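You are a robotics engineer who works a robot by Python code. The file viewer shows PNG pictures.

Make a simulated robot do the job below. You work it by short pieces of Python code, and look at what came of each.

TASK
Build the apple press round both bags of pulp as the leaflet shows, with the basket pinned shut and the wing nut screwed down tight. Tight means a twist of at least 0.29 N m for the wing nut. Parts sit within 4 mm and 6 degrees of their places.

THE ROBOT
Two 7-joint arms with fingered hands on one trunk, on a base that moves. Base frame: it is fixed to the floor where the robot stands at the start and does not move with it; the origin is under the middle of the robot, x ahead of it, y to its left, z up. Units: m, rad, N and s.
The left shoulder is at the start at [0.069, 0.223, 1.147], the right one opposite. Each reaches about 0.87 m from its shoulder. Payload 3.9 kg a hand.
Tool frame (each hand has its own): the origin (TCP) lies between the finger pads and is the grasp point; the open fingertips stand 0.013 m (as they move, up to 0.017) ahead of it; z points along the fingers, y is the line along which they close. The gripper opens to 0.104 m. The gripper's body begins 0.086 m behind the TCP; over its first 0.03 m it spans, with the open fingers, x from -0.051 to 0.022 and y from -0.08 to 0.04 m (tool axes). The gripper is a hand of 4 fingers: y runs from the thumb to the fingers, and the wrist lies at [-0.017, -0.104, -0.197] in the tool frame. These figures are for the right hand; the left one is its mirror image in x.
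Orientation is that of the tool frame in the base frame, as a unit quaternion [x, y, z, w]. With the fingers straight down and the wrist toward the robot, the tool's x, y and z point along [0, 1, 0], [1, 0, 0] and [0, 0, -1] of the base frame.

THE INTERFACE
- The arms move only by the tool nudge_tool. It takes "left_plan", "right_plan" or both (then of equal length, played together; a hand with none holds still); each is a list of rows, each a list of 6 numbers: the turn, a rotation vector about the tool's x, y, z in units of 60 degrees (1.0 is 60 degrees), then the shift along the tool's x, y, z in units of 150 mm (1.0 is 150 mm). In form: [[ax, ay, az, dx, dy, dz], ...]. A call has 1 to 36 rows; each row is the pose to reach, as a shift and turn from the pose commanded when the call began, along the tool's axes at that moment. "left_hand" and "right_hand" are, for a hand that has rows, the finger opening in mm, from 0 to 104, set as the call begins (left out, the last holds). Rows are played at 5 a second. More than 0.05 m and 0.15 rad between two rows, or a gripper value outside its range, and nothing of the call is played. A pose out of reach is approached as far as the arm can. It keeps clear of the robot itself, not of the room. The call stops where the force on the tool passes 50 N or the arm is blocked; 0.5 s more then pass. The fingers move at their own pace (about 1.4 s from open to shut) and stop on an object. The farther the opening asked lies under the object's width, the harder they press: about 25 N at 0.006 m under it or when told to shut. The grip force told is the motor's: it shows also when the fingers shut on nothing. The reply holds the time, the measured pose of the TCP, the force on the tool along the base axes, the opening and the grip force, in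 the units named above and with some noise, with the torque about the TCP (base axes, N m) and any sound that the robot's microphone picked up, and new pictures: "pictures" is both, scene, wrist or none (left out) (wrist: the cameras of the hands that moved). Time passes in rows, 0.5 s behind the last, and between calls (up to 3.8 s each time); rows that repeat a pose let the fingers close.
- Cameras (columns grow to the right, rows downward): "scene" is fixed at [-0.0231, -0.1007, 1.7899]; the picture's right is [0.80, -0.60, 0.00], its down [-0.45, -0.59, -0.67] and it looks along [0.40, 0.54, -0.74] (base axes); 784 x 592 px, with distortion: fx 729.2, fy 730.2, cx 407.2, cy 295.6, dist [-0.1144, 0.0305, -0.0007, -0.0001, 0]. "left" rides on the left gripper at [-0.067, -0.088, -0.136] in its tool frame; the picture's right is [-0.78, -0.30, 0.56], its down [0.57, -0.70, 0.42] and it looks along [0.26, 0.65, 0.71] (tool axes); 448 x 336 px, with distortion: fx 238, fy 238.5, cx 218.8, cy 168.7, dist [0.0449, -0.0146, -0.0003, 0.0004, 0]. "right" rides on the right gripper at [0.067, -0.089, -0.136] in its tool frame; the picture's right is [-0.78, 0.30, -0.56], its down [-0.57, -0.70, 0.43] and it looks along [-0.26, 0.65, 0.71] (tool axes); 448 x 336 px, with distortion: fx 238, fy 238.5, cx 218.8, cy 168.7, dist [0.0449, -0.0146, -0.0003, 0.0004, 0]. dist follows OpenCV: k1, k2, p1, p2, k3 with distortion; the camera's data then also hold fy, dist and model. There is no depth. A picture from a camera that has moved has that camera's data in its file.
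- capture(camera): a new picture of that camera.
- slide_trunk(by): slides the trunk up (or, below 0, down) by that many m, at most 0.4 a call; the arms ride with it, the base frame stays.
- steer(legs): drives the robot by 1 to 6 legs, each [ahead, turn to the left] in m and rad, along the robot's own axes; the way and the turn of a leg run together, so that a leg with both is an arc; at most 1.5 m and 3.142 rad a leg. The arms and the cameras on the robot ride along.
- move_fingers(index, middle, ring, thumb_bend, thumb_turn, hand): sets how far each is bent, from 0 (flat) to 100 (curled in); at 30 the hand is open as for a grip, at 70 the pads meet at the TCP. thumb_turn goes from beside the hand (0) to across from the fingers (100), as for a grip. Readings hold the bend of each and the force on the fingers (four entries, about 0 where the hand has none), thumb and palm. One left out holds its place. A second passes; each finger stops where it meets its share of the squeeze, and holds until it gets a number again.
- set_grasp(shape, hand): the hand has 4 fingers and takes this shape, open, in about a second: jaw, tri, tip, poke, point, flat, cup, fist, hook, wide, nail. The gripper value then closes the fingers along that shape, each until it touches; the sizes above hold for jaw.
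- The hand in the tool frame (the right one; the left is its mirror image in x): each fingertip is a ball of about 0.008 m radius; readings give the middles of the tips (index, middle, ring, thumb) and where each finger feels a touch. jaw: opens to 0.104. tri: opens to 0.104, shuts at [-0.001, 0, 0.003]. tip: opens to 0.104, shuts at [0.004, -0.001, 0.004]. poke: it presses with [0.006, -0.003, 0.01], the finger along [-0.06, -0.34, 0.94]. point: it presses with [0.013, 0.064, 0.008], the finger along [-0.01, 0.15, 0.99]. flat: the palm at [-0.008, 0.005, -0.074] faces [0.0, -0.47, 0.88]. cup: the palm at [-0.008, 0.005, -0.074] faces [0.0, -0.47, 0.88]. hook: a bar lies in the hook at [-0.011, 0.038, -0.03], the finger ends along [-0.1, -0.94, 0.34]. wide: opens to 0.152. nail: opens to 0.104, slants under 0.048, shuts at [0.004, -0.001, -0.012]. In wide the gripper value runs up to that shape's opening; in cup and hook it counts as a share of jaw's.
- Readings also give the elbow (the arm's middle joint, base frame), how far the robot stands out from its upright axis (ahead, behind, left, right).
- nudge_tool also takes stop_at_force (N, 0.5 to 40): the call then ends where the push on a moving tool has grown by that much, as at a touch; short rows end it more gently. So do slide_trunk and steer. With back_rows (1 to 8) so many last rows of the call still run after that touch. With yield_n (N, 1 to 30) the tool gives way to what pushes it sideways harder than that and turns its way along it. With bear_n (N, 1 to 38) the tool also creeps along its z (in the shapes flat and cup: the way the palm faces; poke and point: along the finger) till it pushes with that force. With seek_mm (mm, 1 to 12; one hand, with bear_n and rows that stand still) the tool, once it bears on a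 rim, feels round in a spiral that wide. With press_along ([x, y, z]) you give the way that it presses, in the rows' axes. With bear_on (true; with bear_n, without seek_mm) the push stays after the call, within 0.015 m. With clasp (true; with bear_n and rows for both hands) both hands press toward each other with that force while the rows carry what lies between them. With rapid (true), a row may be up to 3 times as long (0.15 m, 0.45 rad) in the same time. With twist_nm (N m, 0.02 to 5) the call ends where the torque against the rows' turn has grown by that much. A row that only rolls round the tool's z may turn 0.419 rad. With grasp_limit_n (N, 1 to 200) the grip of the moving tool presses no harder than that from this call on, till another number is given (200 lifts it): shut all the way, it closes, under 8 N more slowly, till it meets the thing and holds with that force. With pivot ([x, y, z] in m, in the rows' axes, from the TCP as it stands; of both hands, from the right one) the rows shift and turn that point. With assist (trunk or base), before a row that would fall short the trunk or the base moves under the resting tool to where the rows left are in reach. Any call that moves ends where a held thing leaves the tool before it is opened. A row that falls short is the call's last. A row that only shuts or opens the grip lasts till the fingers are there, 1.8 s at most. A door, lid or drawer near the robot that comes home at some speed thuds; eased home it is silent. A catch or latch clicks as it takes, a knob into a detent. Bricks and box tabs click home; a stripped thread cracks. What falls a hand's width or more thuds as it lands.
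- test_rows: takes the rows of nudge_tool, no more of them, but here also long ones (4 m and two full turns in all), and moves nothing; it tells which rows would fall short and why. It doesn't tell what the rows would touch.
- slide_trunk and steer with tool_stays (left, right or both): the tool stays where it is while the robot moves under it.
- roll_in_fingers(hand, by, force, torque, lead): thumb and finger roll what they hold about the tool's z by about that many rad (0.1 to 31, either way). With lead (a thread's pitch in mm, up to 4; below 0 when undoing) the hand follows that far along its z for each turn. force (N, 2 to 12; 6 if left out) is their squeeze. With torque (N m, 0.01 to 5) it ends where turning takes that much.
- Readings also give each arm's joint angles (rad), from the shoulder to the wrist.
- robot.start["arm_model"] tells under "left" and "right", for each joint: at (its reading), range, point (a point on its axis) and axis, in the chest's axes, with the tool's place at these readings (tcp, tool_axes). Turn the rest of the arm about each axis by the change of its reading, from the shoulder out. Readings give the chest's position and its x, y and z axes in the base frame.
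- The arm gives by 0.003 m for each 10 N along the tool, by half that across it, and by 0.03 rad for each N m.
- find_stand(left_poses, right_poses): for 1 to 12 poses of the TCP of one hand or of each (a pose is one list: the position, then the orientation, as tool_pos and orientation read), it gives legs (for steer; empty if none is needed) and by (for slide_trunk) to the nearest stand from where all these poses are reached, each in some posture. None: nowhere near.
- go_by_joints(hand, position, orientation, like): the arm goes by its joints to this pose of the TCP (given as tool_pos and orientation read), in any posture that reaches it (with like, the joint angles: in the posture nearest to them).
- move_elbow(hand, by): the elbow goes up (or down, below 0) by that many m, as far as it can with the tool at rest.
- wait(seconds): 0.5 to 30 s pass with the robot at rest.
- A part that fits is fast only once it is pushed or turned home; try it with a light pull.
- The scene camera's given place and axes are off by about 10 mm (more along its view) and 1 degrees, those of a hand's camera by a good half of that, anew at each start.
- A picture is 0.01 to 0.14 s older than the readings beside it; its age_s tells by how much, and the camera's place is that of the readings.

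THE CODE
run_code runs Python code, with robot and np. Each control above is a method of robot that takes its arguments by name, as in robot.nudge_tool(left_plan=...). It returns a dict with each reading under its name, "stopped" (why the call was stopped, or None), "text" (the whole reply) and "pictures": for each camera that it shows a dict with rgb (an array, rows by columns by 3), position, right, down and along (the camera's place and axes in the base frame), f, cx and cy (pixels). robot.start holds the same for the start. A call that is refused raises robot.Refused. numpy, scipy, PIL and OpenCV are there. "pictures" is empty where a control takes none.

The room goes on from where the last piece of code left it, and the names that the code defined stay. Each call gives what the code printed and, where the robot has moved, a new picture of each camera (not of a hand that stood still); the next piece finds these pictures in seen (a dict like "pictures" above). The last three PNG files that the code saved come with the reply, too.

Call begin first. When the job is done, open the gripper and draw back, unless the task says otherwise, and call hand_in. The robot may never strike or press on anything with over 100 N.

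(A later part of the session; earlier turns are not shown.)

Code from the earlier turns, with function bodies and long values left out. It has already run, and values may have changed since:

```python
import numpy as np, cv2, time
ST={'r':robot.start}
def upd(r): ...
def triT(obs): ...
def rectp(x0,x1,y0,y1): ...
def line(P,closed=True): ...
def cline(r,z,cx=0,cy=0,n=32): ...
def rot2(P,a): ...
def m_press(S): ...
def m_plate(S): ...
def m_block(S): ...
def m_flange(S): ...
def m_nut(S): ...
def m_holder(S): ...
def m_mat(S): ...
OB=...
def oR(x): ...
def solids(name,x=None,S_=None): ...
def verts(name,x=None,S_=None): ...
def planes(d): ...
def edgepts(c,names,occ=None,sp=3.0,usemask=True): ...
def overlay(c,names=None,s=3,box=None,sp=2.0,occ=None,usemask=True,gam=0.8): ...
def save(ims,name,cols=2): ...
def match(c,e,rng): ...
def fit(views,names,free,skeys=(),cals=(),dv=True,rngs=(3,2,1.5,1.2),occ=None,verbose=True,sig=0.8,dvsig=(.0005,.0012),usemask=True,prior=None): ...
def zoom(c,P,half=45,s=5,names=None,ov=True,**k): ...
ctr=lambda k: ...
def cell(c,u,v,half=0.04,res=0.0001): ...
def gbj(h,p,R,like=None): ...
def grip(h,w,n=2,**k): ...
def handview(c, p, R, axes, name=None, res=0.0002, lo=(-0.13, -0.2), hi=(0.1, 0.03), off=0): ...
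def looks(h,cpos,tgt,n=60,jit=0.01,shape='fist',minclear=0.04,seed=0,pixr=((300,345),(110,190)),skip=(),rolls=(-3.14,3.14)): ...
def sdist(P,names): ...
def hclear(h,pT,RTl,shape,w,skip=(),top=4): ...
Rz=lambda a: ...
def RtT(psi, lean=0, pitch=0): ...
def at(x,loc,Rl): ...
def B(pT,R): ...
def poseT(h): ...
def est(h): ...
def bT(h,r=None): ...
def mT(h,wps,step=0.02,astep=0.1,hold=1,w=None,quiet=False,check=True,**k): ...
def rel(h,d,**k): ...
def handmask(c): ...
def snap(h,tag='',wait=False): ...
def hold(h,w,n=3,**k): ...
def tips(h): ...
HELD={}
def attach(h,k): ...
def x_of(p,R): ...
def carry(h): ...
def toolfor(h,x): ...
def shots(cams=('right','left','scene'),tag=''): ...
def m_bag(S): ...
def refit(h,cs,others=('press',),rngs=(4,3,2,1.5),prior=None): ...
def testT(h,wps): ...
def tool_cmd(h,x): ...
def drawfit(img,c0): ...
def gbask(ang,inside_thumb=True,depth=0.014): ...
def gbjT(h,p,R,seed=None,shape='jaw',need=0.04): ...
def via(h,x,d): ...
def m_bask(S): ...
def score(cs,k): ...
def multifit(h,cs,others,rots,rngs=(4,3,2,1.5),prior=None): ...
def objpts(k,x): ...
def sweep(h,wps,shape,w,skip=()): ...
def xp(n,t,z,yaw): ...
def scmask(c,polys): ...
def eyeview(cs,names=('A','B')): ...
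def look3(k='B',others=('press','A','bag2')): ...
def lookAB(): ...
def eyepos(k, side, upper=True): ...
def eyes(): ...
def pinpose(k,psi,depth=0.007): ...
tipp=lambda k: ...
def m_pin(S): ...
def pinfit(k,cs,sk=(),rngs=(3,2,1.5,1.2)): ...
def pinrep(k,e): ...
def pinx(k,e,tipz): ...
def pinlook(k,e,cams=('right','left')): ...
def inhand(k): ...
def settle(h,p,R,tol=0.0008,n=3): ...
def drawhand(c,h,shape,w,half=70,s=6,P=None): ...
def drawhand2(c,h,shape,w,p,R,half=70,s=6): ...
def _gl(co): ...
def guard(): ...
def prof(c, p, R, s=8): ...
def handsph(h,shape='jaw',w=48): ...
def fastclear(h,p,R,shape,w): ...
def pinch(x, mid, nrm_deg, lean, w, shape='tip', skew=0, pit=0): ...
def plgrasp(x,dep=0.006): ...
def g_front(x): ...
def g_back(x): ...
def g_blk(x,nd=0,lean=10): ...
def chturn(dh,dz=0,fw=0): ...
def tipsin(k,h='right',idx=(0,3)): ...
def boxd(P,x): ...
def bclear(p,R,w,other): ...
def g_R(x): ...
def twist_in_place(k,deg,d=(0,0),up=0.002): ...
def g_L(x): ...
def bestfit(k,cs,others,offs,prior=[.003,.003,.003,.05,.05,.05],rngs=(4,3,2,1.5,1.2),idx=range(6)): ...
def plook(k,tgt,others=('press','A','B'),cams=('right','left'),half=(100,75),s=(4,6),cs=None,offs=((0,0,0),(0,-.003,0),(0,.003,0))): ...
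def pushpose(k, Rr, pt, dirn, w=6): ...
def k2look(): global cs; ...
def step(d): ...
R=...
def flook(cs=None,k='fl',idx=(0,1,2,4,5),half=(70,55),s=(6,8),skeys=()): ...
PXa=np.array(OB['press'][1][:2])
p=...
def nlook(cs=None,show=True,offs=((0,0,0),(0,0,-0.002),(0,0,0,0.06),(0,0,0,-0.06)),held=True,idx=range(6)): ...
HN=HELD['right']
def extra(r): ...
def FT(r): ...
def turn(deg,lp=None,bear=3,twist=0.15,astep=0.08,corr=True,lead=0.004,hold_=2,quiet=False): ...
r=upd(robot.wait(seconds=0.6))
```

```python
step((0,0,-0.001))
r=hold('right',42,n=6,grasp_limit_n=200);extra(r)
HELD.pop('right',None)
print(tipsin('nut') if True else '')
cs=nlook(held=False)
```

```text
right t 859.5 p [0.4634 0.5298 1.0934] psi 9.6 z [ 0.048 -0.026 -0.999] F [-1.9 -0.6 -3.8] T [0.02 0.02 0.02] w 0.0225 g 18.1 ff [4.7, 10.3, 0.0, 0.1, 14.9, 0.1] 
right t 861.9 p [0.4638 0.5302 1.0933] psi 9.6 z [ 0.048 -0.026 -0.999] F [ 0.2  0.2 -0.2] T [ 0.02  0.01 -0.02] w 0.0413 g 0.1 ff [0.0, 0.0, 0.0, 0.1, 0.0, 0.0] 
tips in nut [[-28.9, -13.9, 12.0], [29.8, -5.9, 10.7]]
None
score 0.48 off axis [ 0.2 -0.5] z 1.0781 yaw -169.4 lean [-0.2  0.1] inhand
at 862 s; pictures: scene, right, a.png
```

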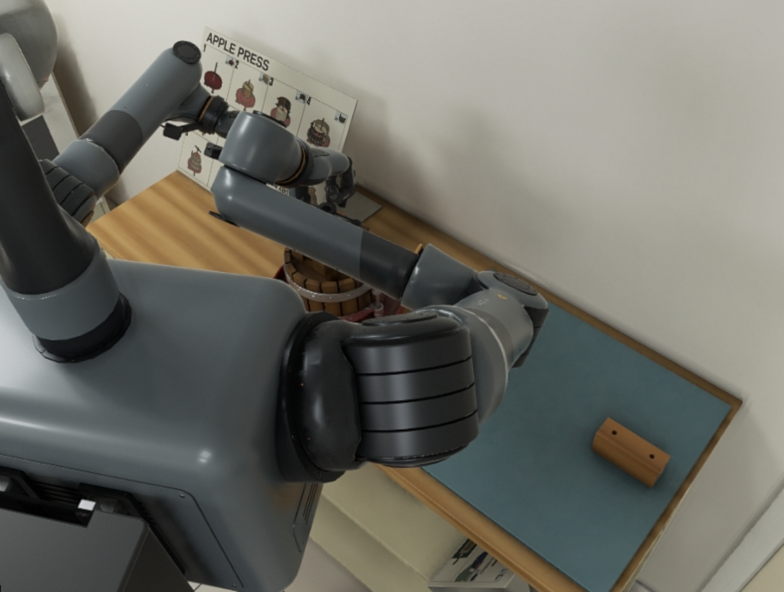

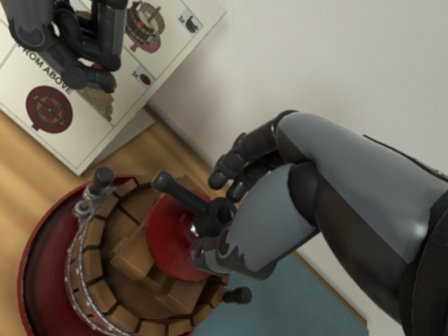

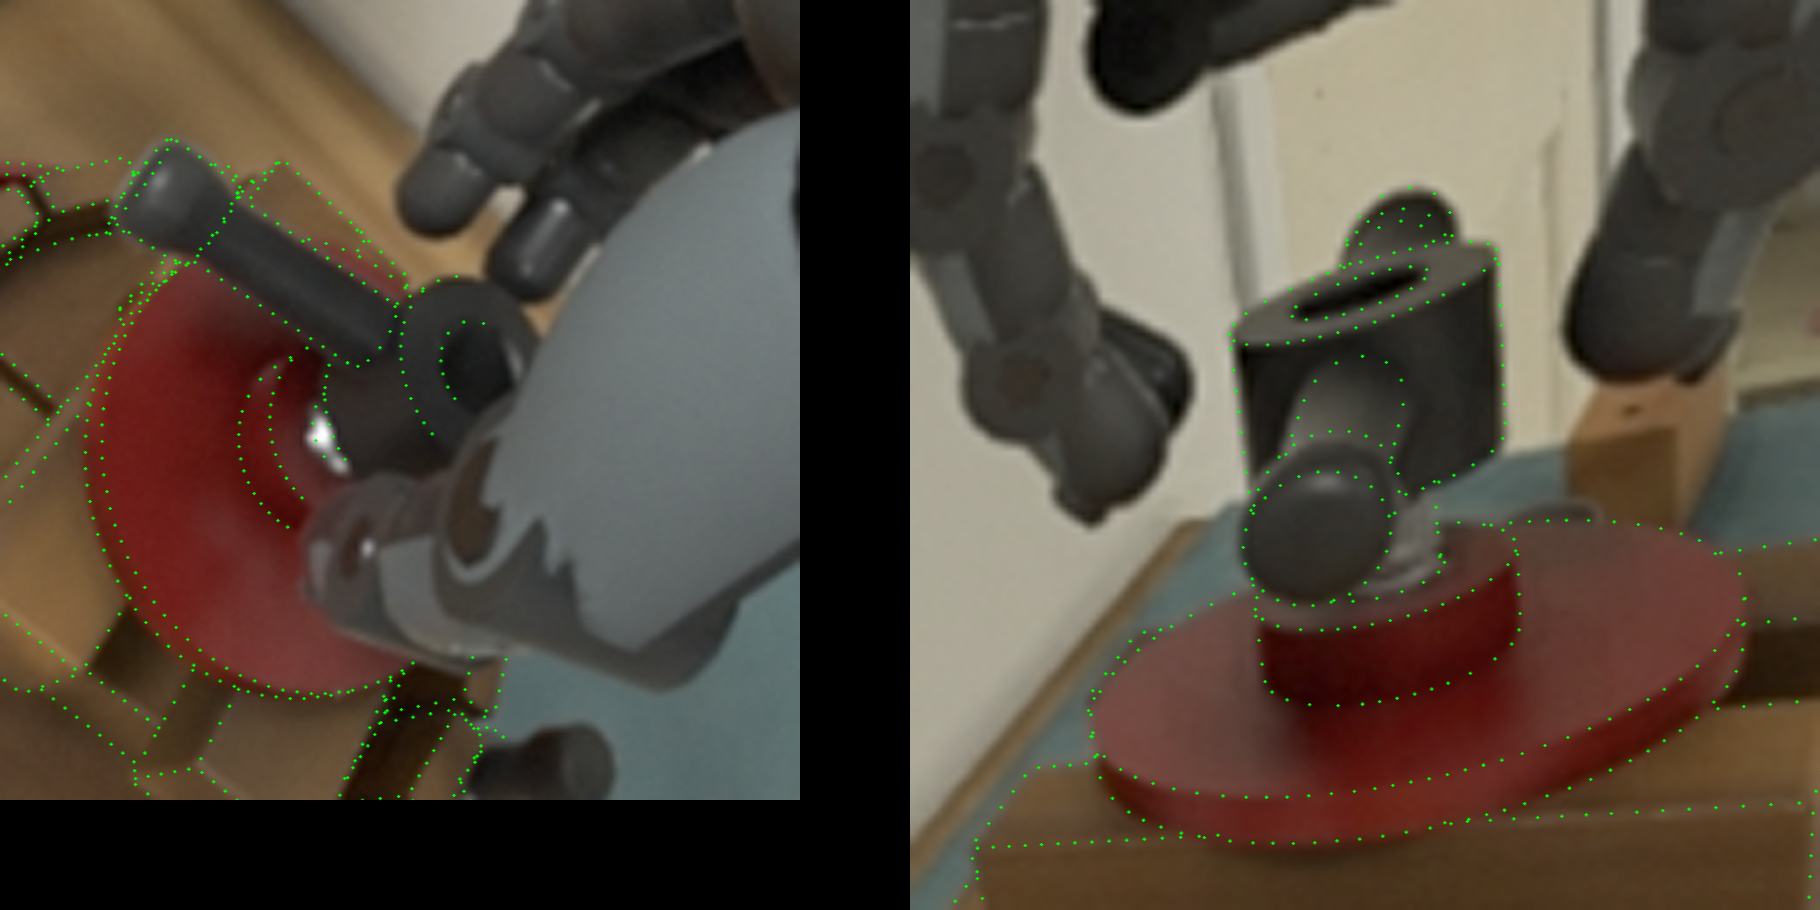

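```python
def nutpose(psi,dz,loc=(-0.0015,0.0003)):
    R=RtT(psi,0,-1.3);z=OB['nut'][1][2]
    o=R.apply([loc[0],loc[1],0.016])
    return np.array([PXa[0]-o[0],PXa[1]-0.0003-o[1],z+dz]),R
def psinow():
    R=poseT('right')[1];y=R.apply([0,1,0]);return np.degrees(np.arctan2(y[1],y[0]))
def windback(psi1):
    p,R=est('right');z=OB['nut'][1][2]
    mT('right',[(np.r_[p[:2],z+0.05],R)],step=0.012,quiet=True,hold=0)
    ps=psinow()
    if ps<-90: ps+=360
    pm,Rm=nutpose((ps+psi1)/2,0.05);pe,Re=nutpose(psi1,0.05)
    mT('right',[(pm,Rm),(pe,Re)],astep=0.14,hold=2)
print(psinow())
windback(190.6)
p,R=nutpose(190.6,0.0155);print(p)
print(hclear('right',p,R,'tri',42))
cs=nlook(held=False)
```

```text
9.644106178993745
right hand would fall short: row 24, 25, 26 (row 24: the arm would meet the robot's body; short by 0.001 m and 1.361 rad; another posture of the arm reaches the last pose; with assist the robot looks for a place from which the rows are in reach)
Traceback (most recent call last):
  File "code202", line 15, in <module>
    windback(190.6)
    ~~~~~~~~^^^^^^^
  File "code202", line 13, in windback
    mT('right',[(pm,Rm),(pe,Re)],astep=0.14,hold=2)
    ~~^^^^^^^^^^^^^^^^^^^^^^^^^^^^^^^^^^^^^^^^^^^^^
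  File "code52", line 16, in mT
    if 'every row is in reach' not in t: print(t.split('\n')[0]);raise RuntimeError('not in reach')
                                                                 ^^^^^^^^^^^^^^^^^^^^^^^^^^^^^^^^^^
RuntimeError: not in reach
at 863 s; pictures: scene, right
```

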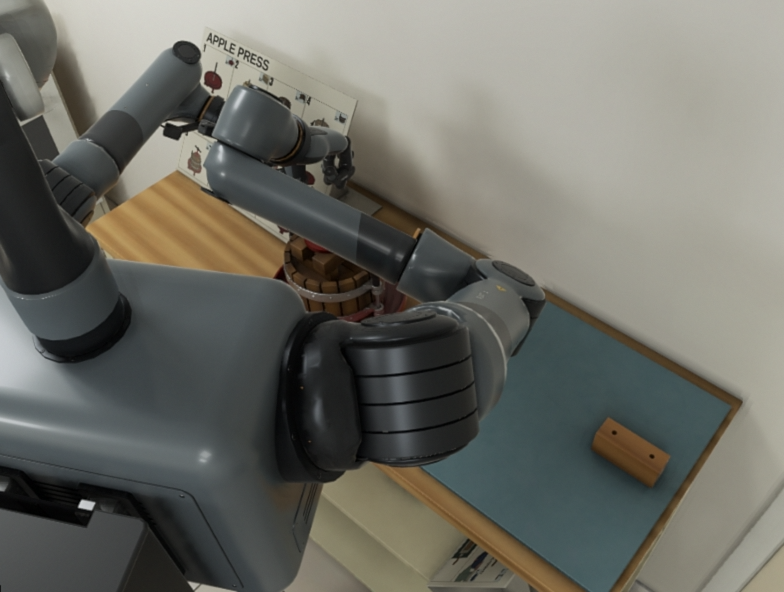

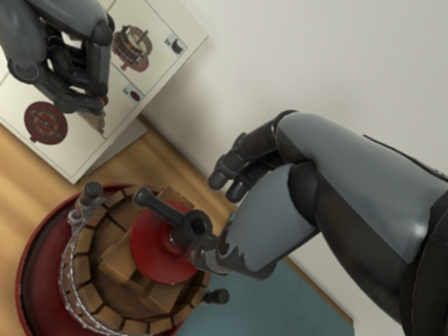

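```python
def windback(psi1):
    p,R=est('right');z=OB['nut'][1][2]
    if p[2]<z+0.047: mT('right',[(np.r_[p[:2],z+0.05],R)],step=0.012,quiet=True,hold=0)
    ps=psinow()
    if ps<-90: ps+=360
    pm,Rm=nutpose((ps+psi1)/2,0.05);pe,Re=nutpose(psi1,0.05)
    mT('right',[(pm,Rm)],astep=0.14,hold=0,quiet=True)
    mT('right',[(pe,Re)],astep=0.14,hold=2)
windback(190.6)
p,R=nutpose(190.6,0.0155);print(p)
print(hclear('right',p,R,'tri',42))
cs=nlook(held=False)
```

```text
right t 869.3 p [0.4656 0.5227 1.1292] psi -169.4 z [-0.02  -0.014 -1.   ] F [0.3 0.9 0.1] T [-0.02  0.02 -0.01] w 0.0413 g 0.1 ff [0.0, 0.0, 0.1, 0.1, 0.0, 0.1] 
[0.4659 0.5233 1.0936]
[(7.0, 'nut', [0.0, -29.0, 2.0]), (15.2, 'press', [0.0, -29.0, 2.0]), (17.6, 'fl', [0.0, -34.0, 8.0]), (36.0, 'k1', [0.0, -34.0, 8.0])]
score 0.53 off axis [0.1 0. ] z 1.0782 yaw -169.6 lean [-0.3 -0.3] inhand
at 870 s; pictures: scene, right, a.png
```

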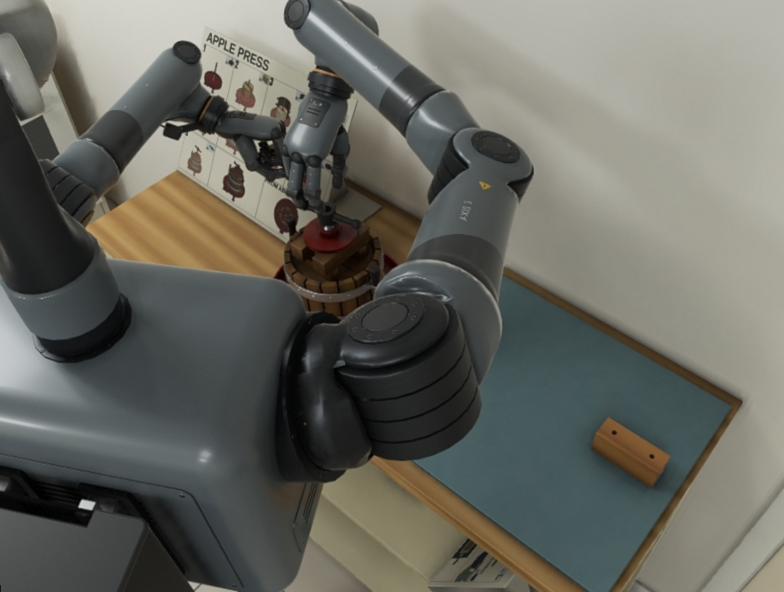

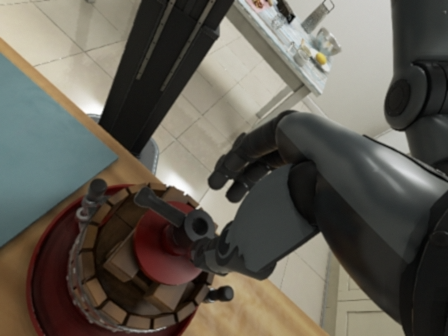

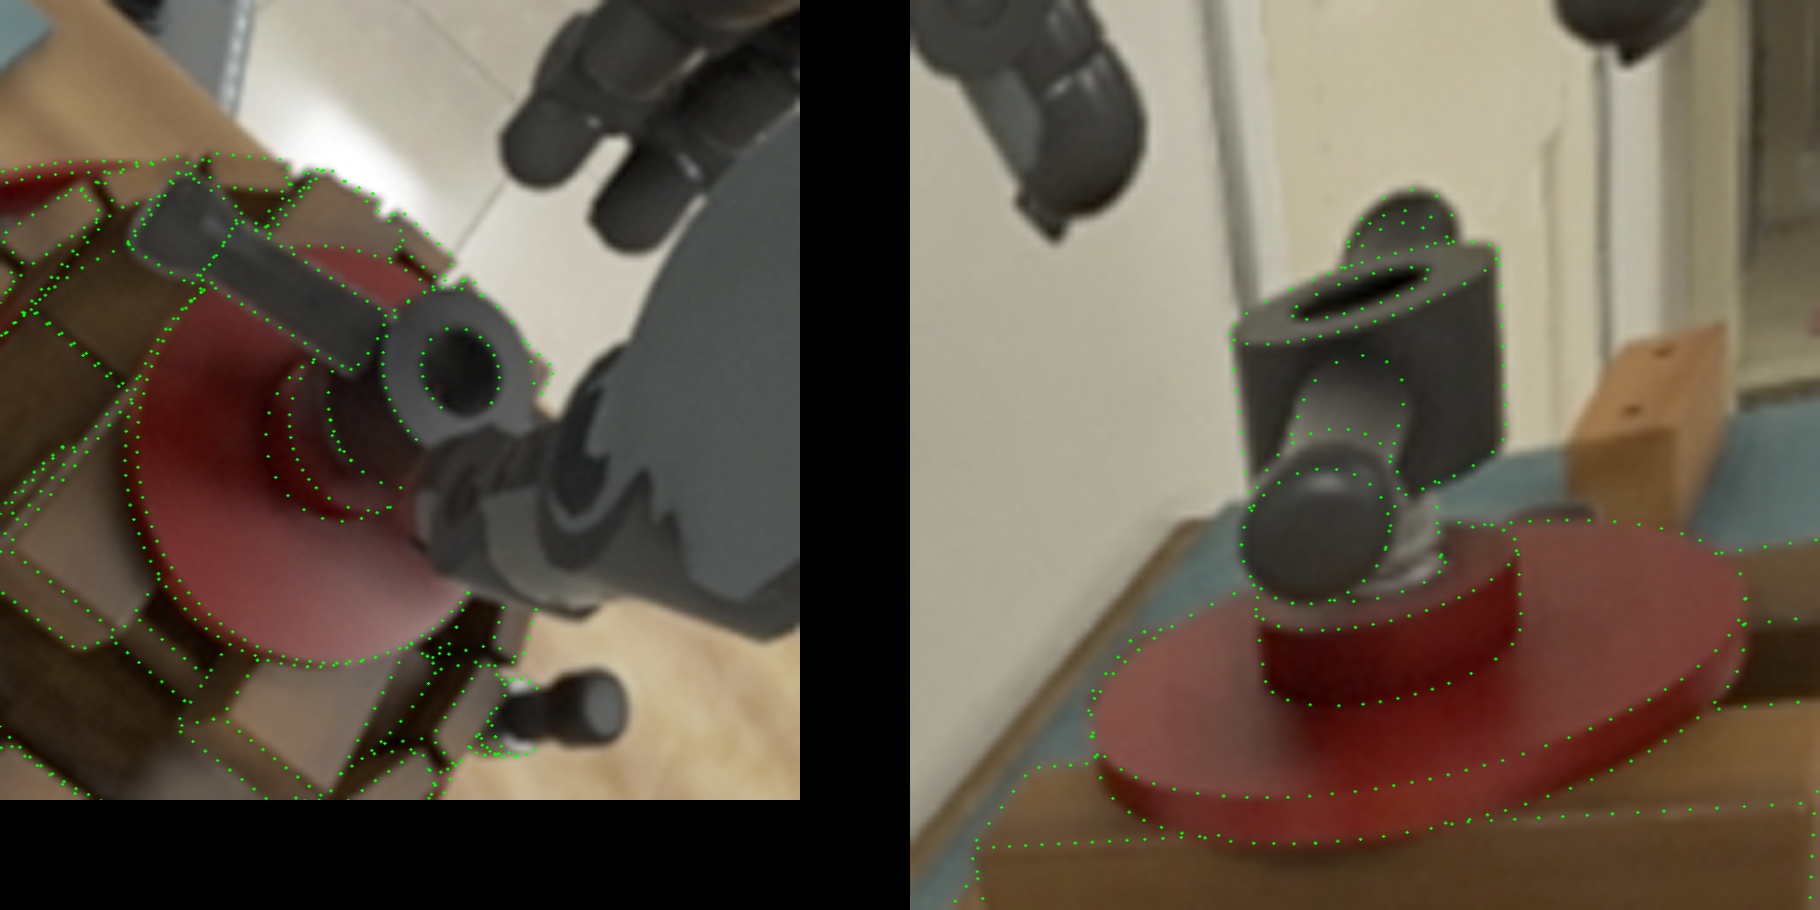

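```python
def regrip(psi,lim=18):
    p,R=nutpose(psi,0.0148)
    r=mT('right',[(p,R)],step=0.008,hold=2,quiet=True,stop_at_force=3)
    if r['stopped']: raise RuntimeError('touch')
    settle('right',p,R)
    r=hold('right',0,n=5,grasp_limit_n=lim);extra(r)
    pm,Rm=poseT('right');lp=Rm.inv().apply(np.r_[PXa,OB['nut'][1][2]]-pm)
    print('pivot',(lp*1e3).round(1))
    return lp
lp=regrip(190.4)
cs=nlook(held=False)
```

```text
right t 873.9 p [0.4671 0.5236 1.0929] psi -169.4 z [-0.024 -0.007 -1.   ] F [ 0.4  0.2 -1.1] T [-0.02  0.   -0.01] w 0.0413 g 0.1 ff [0.1, 0.0, 0.0, 0.0, 0.1, 0.0] 
right t 876.0 p [0.4673 0.5235 1.0928] psi -169.4 z [-0.026 -0.005 -1.   ] F [ 1.9 -0.2 -0.4] T [-0.   -0.02  0.  ] w 0.0224 g 13.1 ff [4.4, 6.9, 0.0, 0.0, 12.0, 0.0] 
pivot [-1.9  1.7 14.6]
score 0.42 off axis [ 0.2 -0.1] z 1.0782 yaw -169.4 lean [-0.  -0.2] inhand
at 877 s; pictures: scene, right, a.png
```

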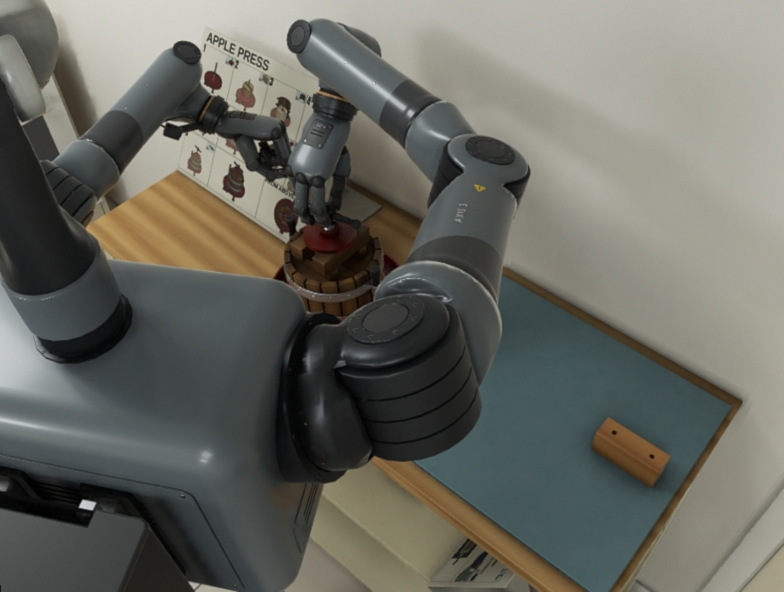

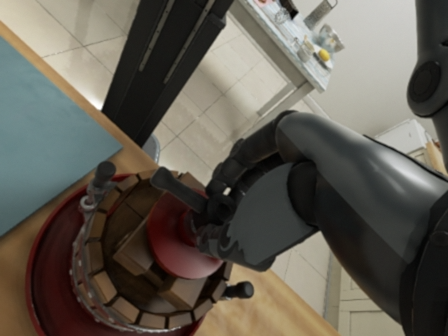

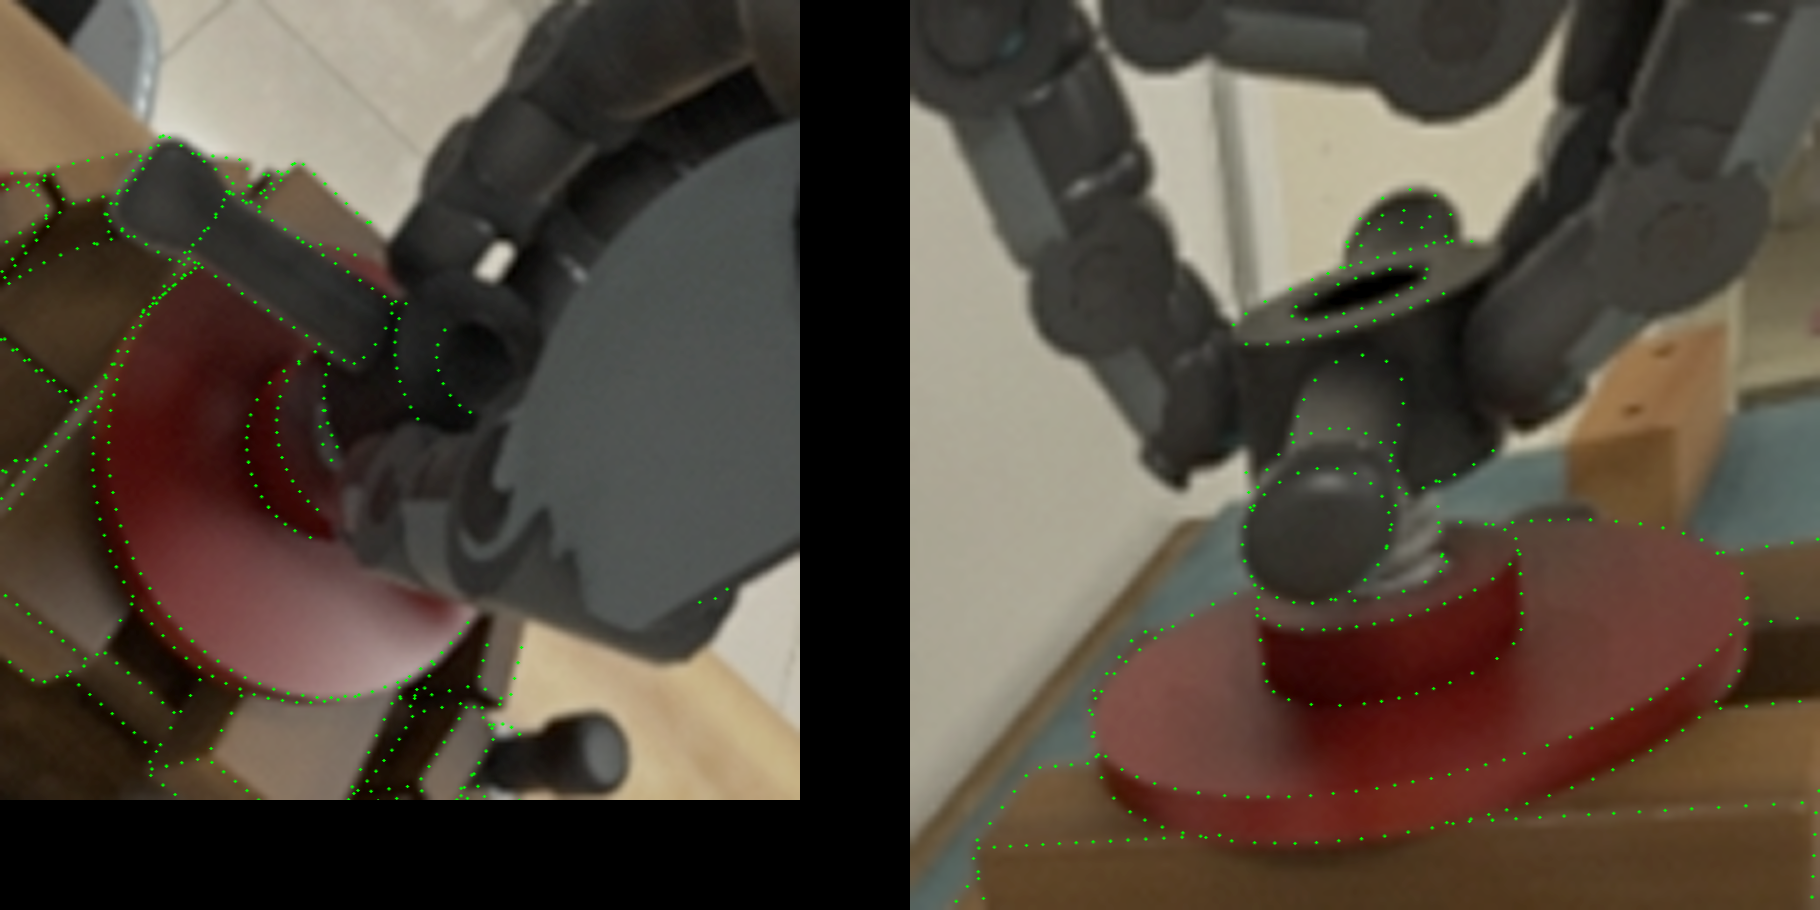

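```python
lp=np.array([-0.0025,0.0005,0.0146])
for i in range(4):
    r=turn(-45,lp=lp,bear=2)
    if r['stopped']: break
OB['nut'][1][3]-=np.pi;OB['nut'][1][2]-=0.002
cs=nlook(held=False)
```

```text
right t 879.1 p [0.4654 0.5226 1.0918] psi 145.6 z [-0.017  0.015 -1.   ] F [ 0.7 -1.   2.3] T [-0.02 -0.02  0.04] w 0.0215 g 18.0 ff [7.6, 9.6, 0.0, 0.0, 17.6, 0.0] 
right t 881.7 p [0.465  0.5239 1.0922] psi 100.4 z [-0.004  0.022 -1.   ] F [ 2.1 -1.3  1.9] T [0.02 0.02 0.05] w 0.0219 g 17.8 ff [8.1, 10.0, 0.0, 0.1, 17.4, 0.1] 
right t 884.3 p [0.4629 0.5246 1.0925] psi 55.3 z [ 0.018  0.016 -1.   ] F [ 0.1 -0.7  2. ] T [0.01 0.04 0.06] w 0.021 g 17.9 ff [8.2, 10.0, 0.0, 0.0, 16.4, 0.0] 
right t 886.9 p [0.4633 0.5267 1.0913] psi 10.6 z [ 0.018 -0.002 -1.   ] F [-1.3 -0.8  2.1] T [-0.02  0.02  0.04] w 0.0209 g 17.8 ff [7.7, 9.7, 0.1, 0.1, 16.6, 0.0] 
score 0.42 off axis [-0.1 -0.2] z 1.0762 yaw -341.2 lean [0. 0.] inhand
at 887 s; pictures: scene, right, a.png
```

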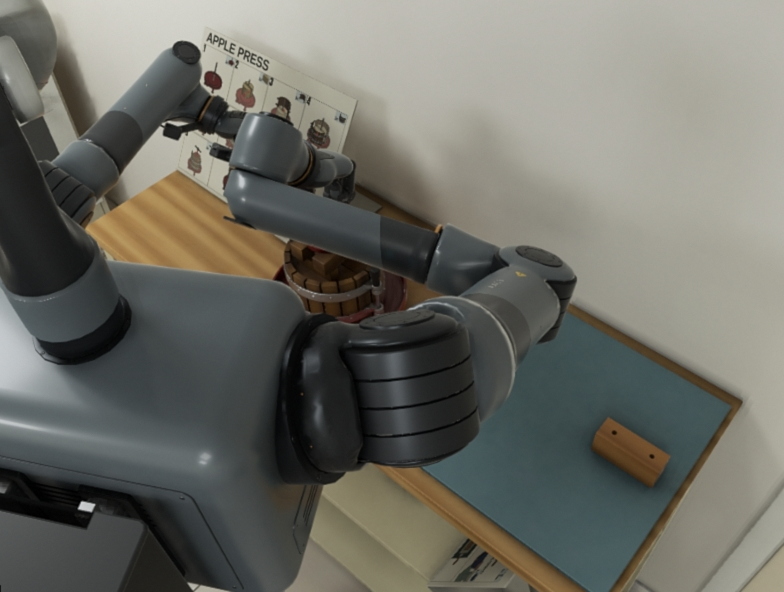

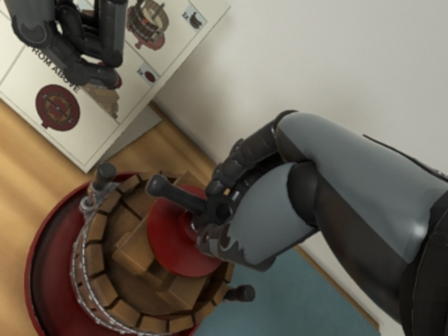

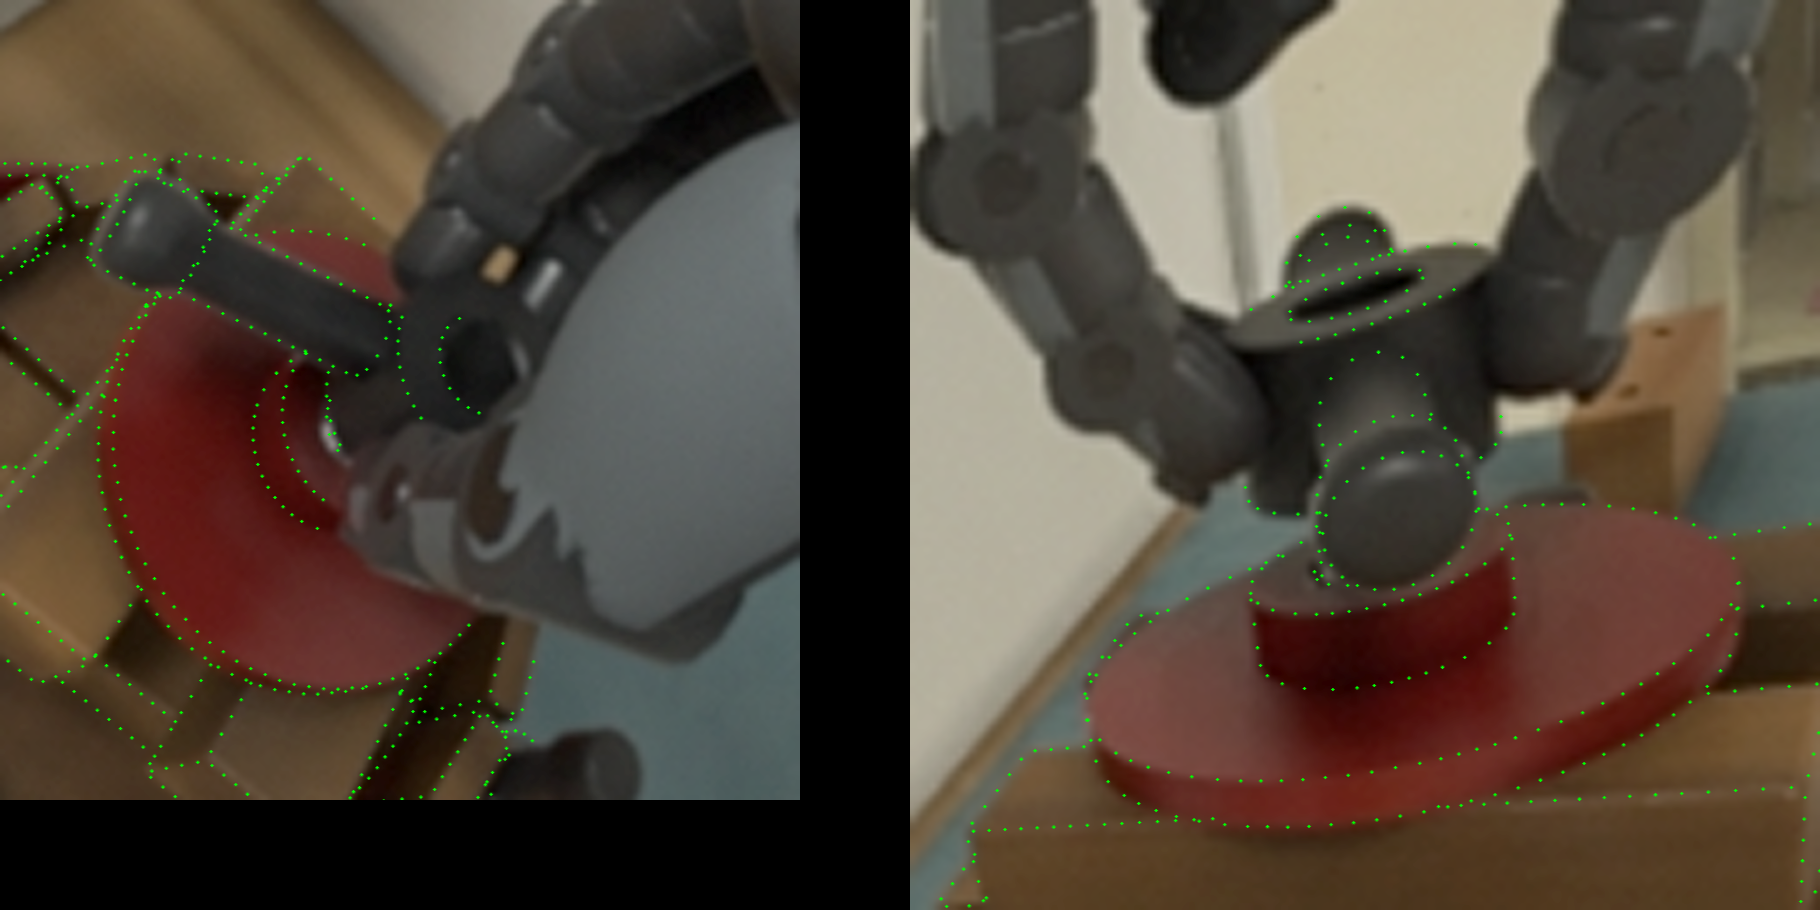

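```python
def release(w=42):
    r=hold('right',w,n=5,grasp_limit_n=200,quiet=True)
    if r['stopped']: raise RuntimeError('release')
def nyaw(): return (np.degrees(OB['nut'][1][3])+90)%180-90
def stroke(lim=22,end=10,show=False,twist=0.15):
    release()
    psi=nyaw()+180
    windback(psi)
    lp=regrip(psi,lim);lp=np.array([-0.0025,0.0005,lp[2]])
    d=(end-psi)/4
    for i in range(4):
        r=turn(d,lp=lp,bear=2,twist=twist)
        if r['stopped']: break
    ps=psinow();ps+=360*(ps<-90)
    dd=ps-psi+6
    OB['nut'][1][3]+=np.radians(dd);OB['nut'][1][2]+=0.004*dd/360
    nlook(held=False,show=show)
    return r
r=stroke(show=True)
```

```text
right t 896.5 p [0.4661 0.5224 1.1276] psi -161.5 z [-0.022 -0.007 -1.   ] F [-0.3  0.3 -0.3] T [ 0.01 -0.03  0.01] w 0.041 g 0.1 ff [0.0, 0.1, 0.1, 0.1, 0.1, 0.0] 
right t 898.4 p [0.4655 0.5236 1.0905] psi -161.5 z [-0.021 -0.008 -1.   ] F [ 0.7 -0.   0.2] T [-0.02 -0.01 -0.02] w 0.041 g 0.0 ff [0.1, 0.1, 0.0, 0.1, 0.1, 0.1] 
right t 900.2 p [0.4673 0.5229 1.0902] psi -161.5 z [-0.021 -0.008 -1.   ] F [ 1.4 -0.1  0.3] T [ 0.03 -0.03  0.05] w 0.0202 g 15.4 ff [6.3, 9.3, 0.1, 0.1, 15.8, 0.0] 
pivot [-2.8  1.3 14. ]
right t 903.3 p [0.4626 0.5221 1.0904] psi 151.4 z [-0.016  0.01  -1.   ] F [ 0.3 -1.3  1.9] T [0.   0.01 0.05] w 0.0198 g 22.2 ff [8.6, 12.7, 0.1, 0.0, 19.4, 0.0] 
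right t 906.1 p [0.4617 0.5225 1.089 ] psi 104.5 z [-0.002  0.018 -1.   ] F [-0.2 -0.2  2.8] T [0.02 0.01 0.03] w 0.0195 g 21.9 ff [9.0, 13.7, 0.0, 0.1, 20.3, 0.1] 
right t 909.0 p [0.4619 0.5265 1.0877] psi 57.3 z [ 0.008  0.02  -1.   ] F [-0.7  3.8  2.8] T [ 0.01 -0.02  0.04] w 0.0192 g 22.0 ff [10.5, 14.7, 0.1, 0.0, 20.1, 0.0] 
right t 911.7 p [0.4636 0.5292 1.0891] psi 10.2 z [ 0.023  0.005 -1.   ] F [2.3 4.9 0.9] T [-0.02 -0.03  0.05] w 0.0189 g 22.1 ff [11.0, 15.4, 0.0, 0.0, 20.4, 0.0] 
score 0.42 off axis [-0.3  0.3] z 1.0743 yaw -528.1 lean [0.2 0.3] inhand
at 912 s; pictures: scene, right, a.png
```

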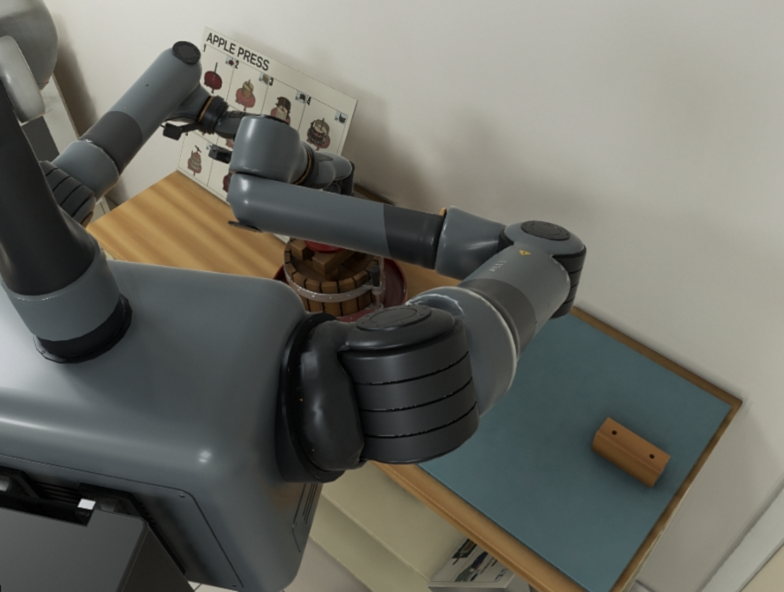

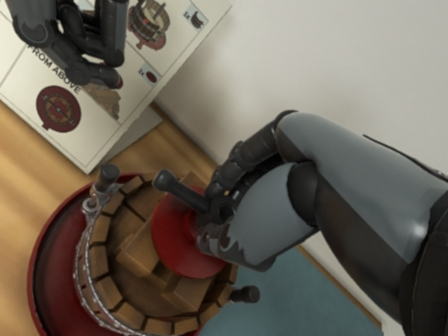

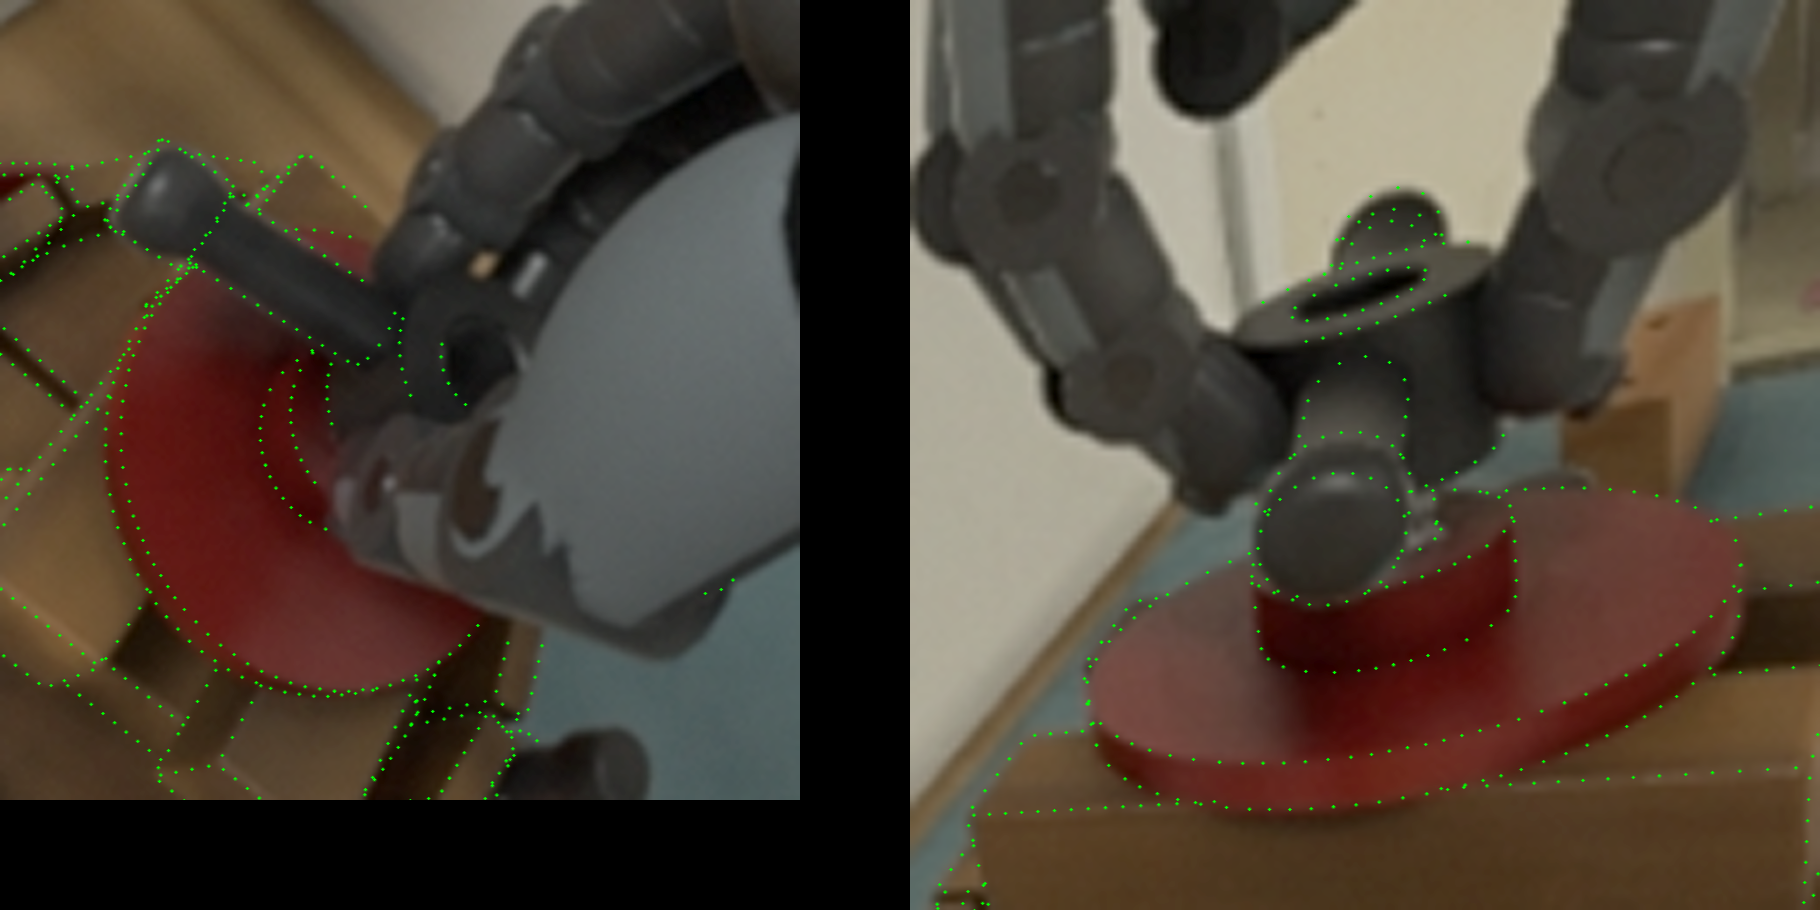

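```python
def regrip(psi,lim=18,loc=(-0.0005,0.0003)):
    p,R=nutpose(psi,0.0152,loc)
    r=mT('right',[(p,R)],step=0.008,hold=2,quiet=True,stop_at_force=3)
    if r['stopped']: raise RuntimeError('touch')
    settle('right',p,R)
    r=hold('right',0,n=5,grasp_limit_n=lim);extra(r)
    pm,Rm=poseT('right');lp=Rm.inv().apply(np.r_[PXa,OB['nut'][1][2]]-pm)
    print('pivot',(lp*1e3).round(1))
    return lp
def stroke(lim=18,end=10,show=False,twist=0.15,ns=6):
    release()
    psi=nyaw()+180
    windback(psi)
    lp=regrip(psi,lim);lp=np.array([-0.0015,0.0005,lp[2]])
    d=(end-psi)/ns
    for i in range(ns):
        r=turn(d,lp=lp,bear=2,twist=twist)
        if r['stopped']: break
    ps=psinow();ps+=360*(ps<-90)
    dd=ps-psi+4
    OB['nut'][1][3]+=np.radians(dd);OB['nut'][1][2]+=0.004*dd/360
    nlook(held=False,show=show)
    return r
r=stroke(show=True)
```

```text
right t 921.5 p [0.4662 0.5226 1.1238] psi -168.4 z [-0.025 -0.006 -1.   ] F [-0.1  0.5  0.2] T [ 0.04 -0.02  0.02] w 0.0425 g 0.0 ff [0.0, 0.1, 0.0, 0.0, 0.1, 0.0] 
right t 925.5 p [0.4669 0.5244 1.0896] psi -168.5 z [-0.025 -0.006 -1.   ] F [ 0.2 -1.2  0.4] T [0.02 0.02 0.  ] w 0.0425 g 0.1 ff [0.0, 0.0, 0.1, 0.0, 0.1, 0.1] 
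right t 927.6 p [0.4667 0.5247 1.0895] psi -168.5 z [-0.025 -0.006 -1.   ] F [0.1 0.8 1. ] T [ 0.01  0.03 -0.03] w 0.0232 g 14.0 ff [5.5, 6.8, 0.1, 0.0, 11.9, 0.1] 
pivot [-0.6  1.3 15.2]
right t 929.9 p [0.466  0.5249 1.0878] psi 161.4 z [-0.022  0.002 -1.   ] F [ 1.5 -0.2  1.4] T [-0.03 -0.04  0.05] w 0.0224 g 18.3 ff [7.9, 8.8, 0.1, 0.1, 15.4, 0.0] 
right t 931.9 p [0.4656 0.5248 1.0876] psi 131.2 z [-0.019  0.018 -1.   ] F [ 1.3 -1.6  1.4] T [-0.03 -0.03  0.07] w 0.0219 g 17.7 ff [8.4, 8.0, 0.1, 0.0, 16.9, 0.0] 
right t 934.2 p [0.4643 0.5237 1.0869] psi 101.0 z [-0.006  0.022 -1.   ] F [ 1.8 -1.6  3.3] T [-0.03 -0.    0.02] w 0.0222 g 17.7 ff [6.2, 7.1, 0.0, 0.0, 14.2, 0.0] 
right t 936.2 p [0.4639 0.5239 1.0868] psi 70.7 z [ 0.008  0.027 -1.   ] F [ 1.5 -2.2  3.3] T [-0.01 -0.03  0.03] w 0.0205 g 18.2 ff [8.4, 9.2, 0.1, 0.0, 16.4, 0.1] 
right t 938.2 p [0.465  0.5245 1.0877] psi 40.2 z [ 0.018  0.022 -1.   ] F [-1.7 -1.9  2.2] T [-0.03  0.05  0.05] w 0.0219 g 18.4 ff [7.8, 8.7, 0.0, 0.1, 16.7, 0.0] 
right t 940.3 p [0.465  0.5248 1.0874] psi 9.9 z [ 0.026  0.005 -1.   ] F [-1.9 -1.3  2.5] T [-0.01  0.02  0.11] w 0.0214 g 17.6 ff [8.1, 8.7, 0.0, 0.0, 16.7, 0.0] 
score 0.45 off axis [-0.4  0.3] z 1.0725 yaw -700.5 lean [0.3 0.4] inhand
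at 941 s; pictures: scene, right, a.png
```

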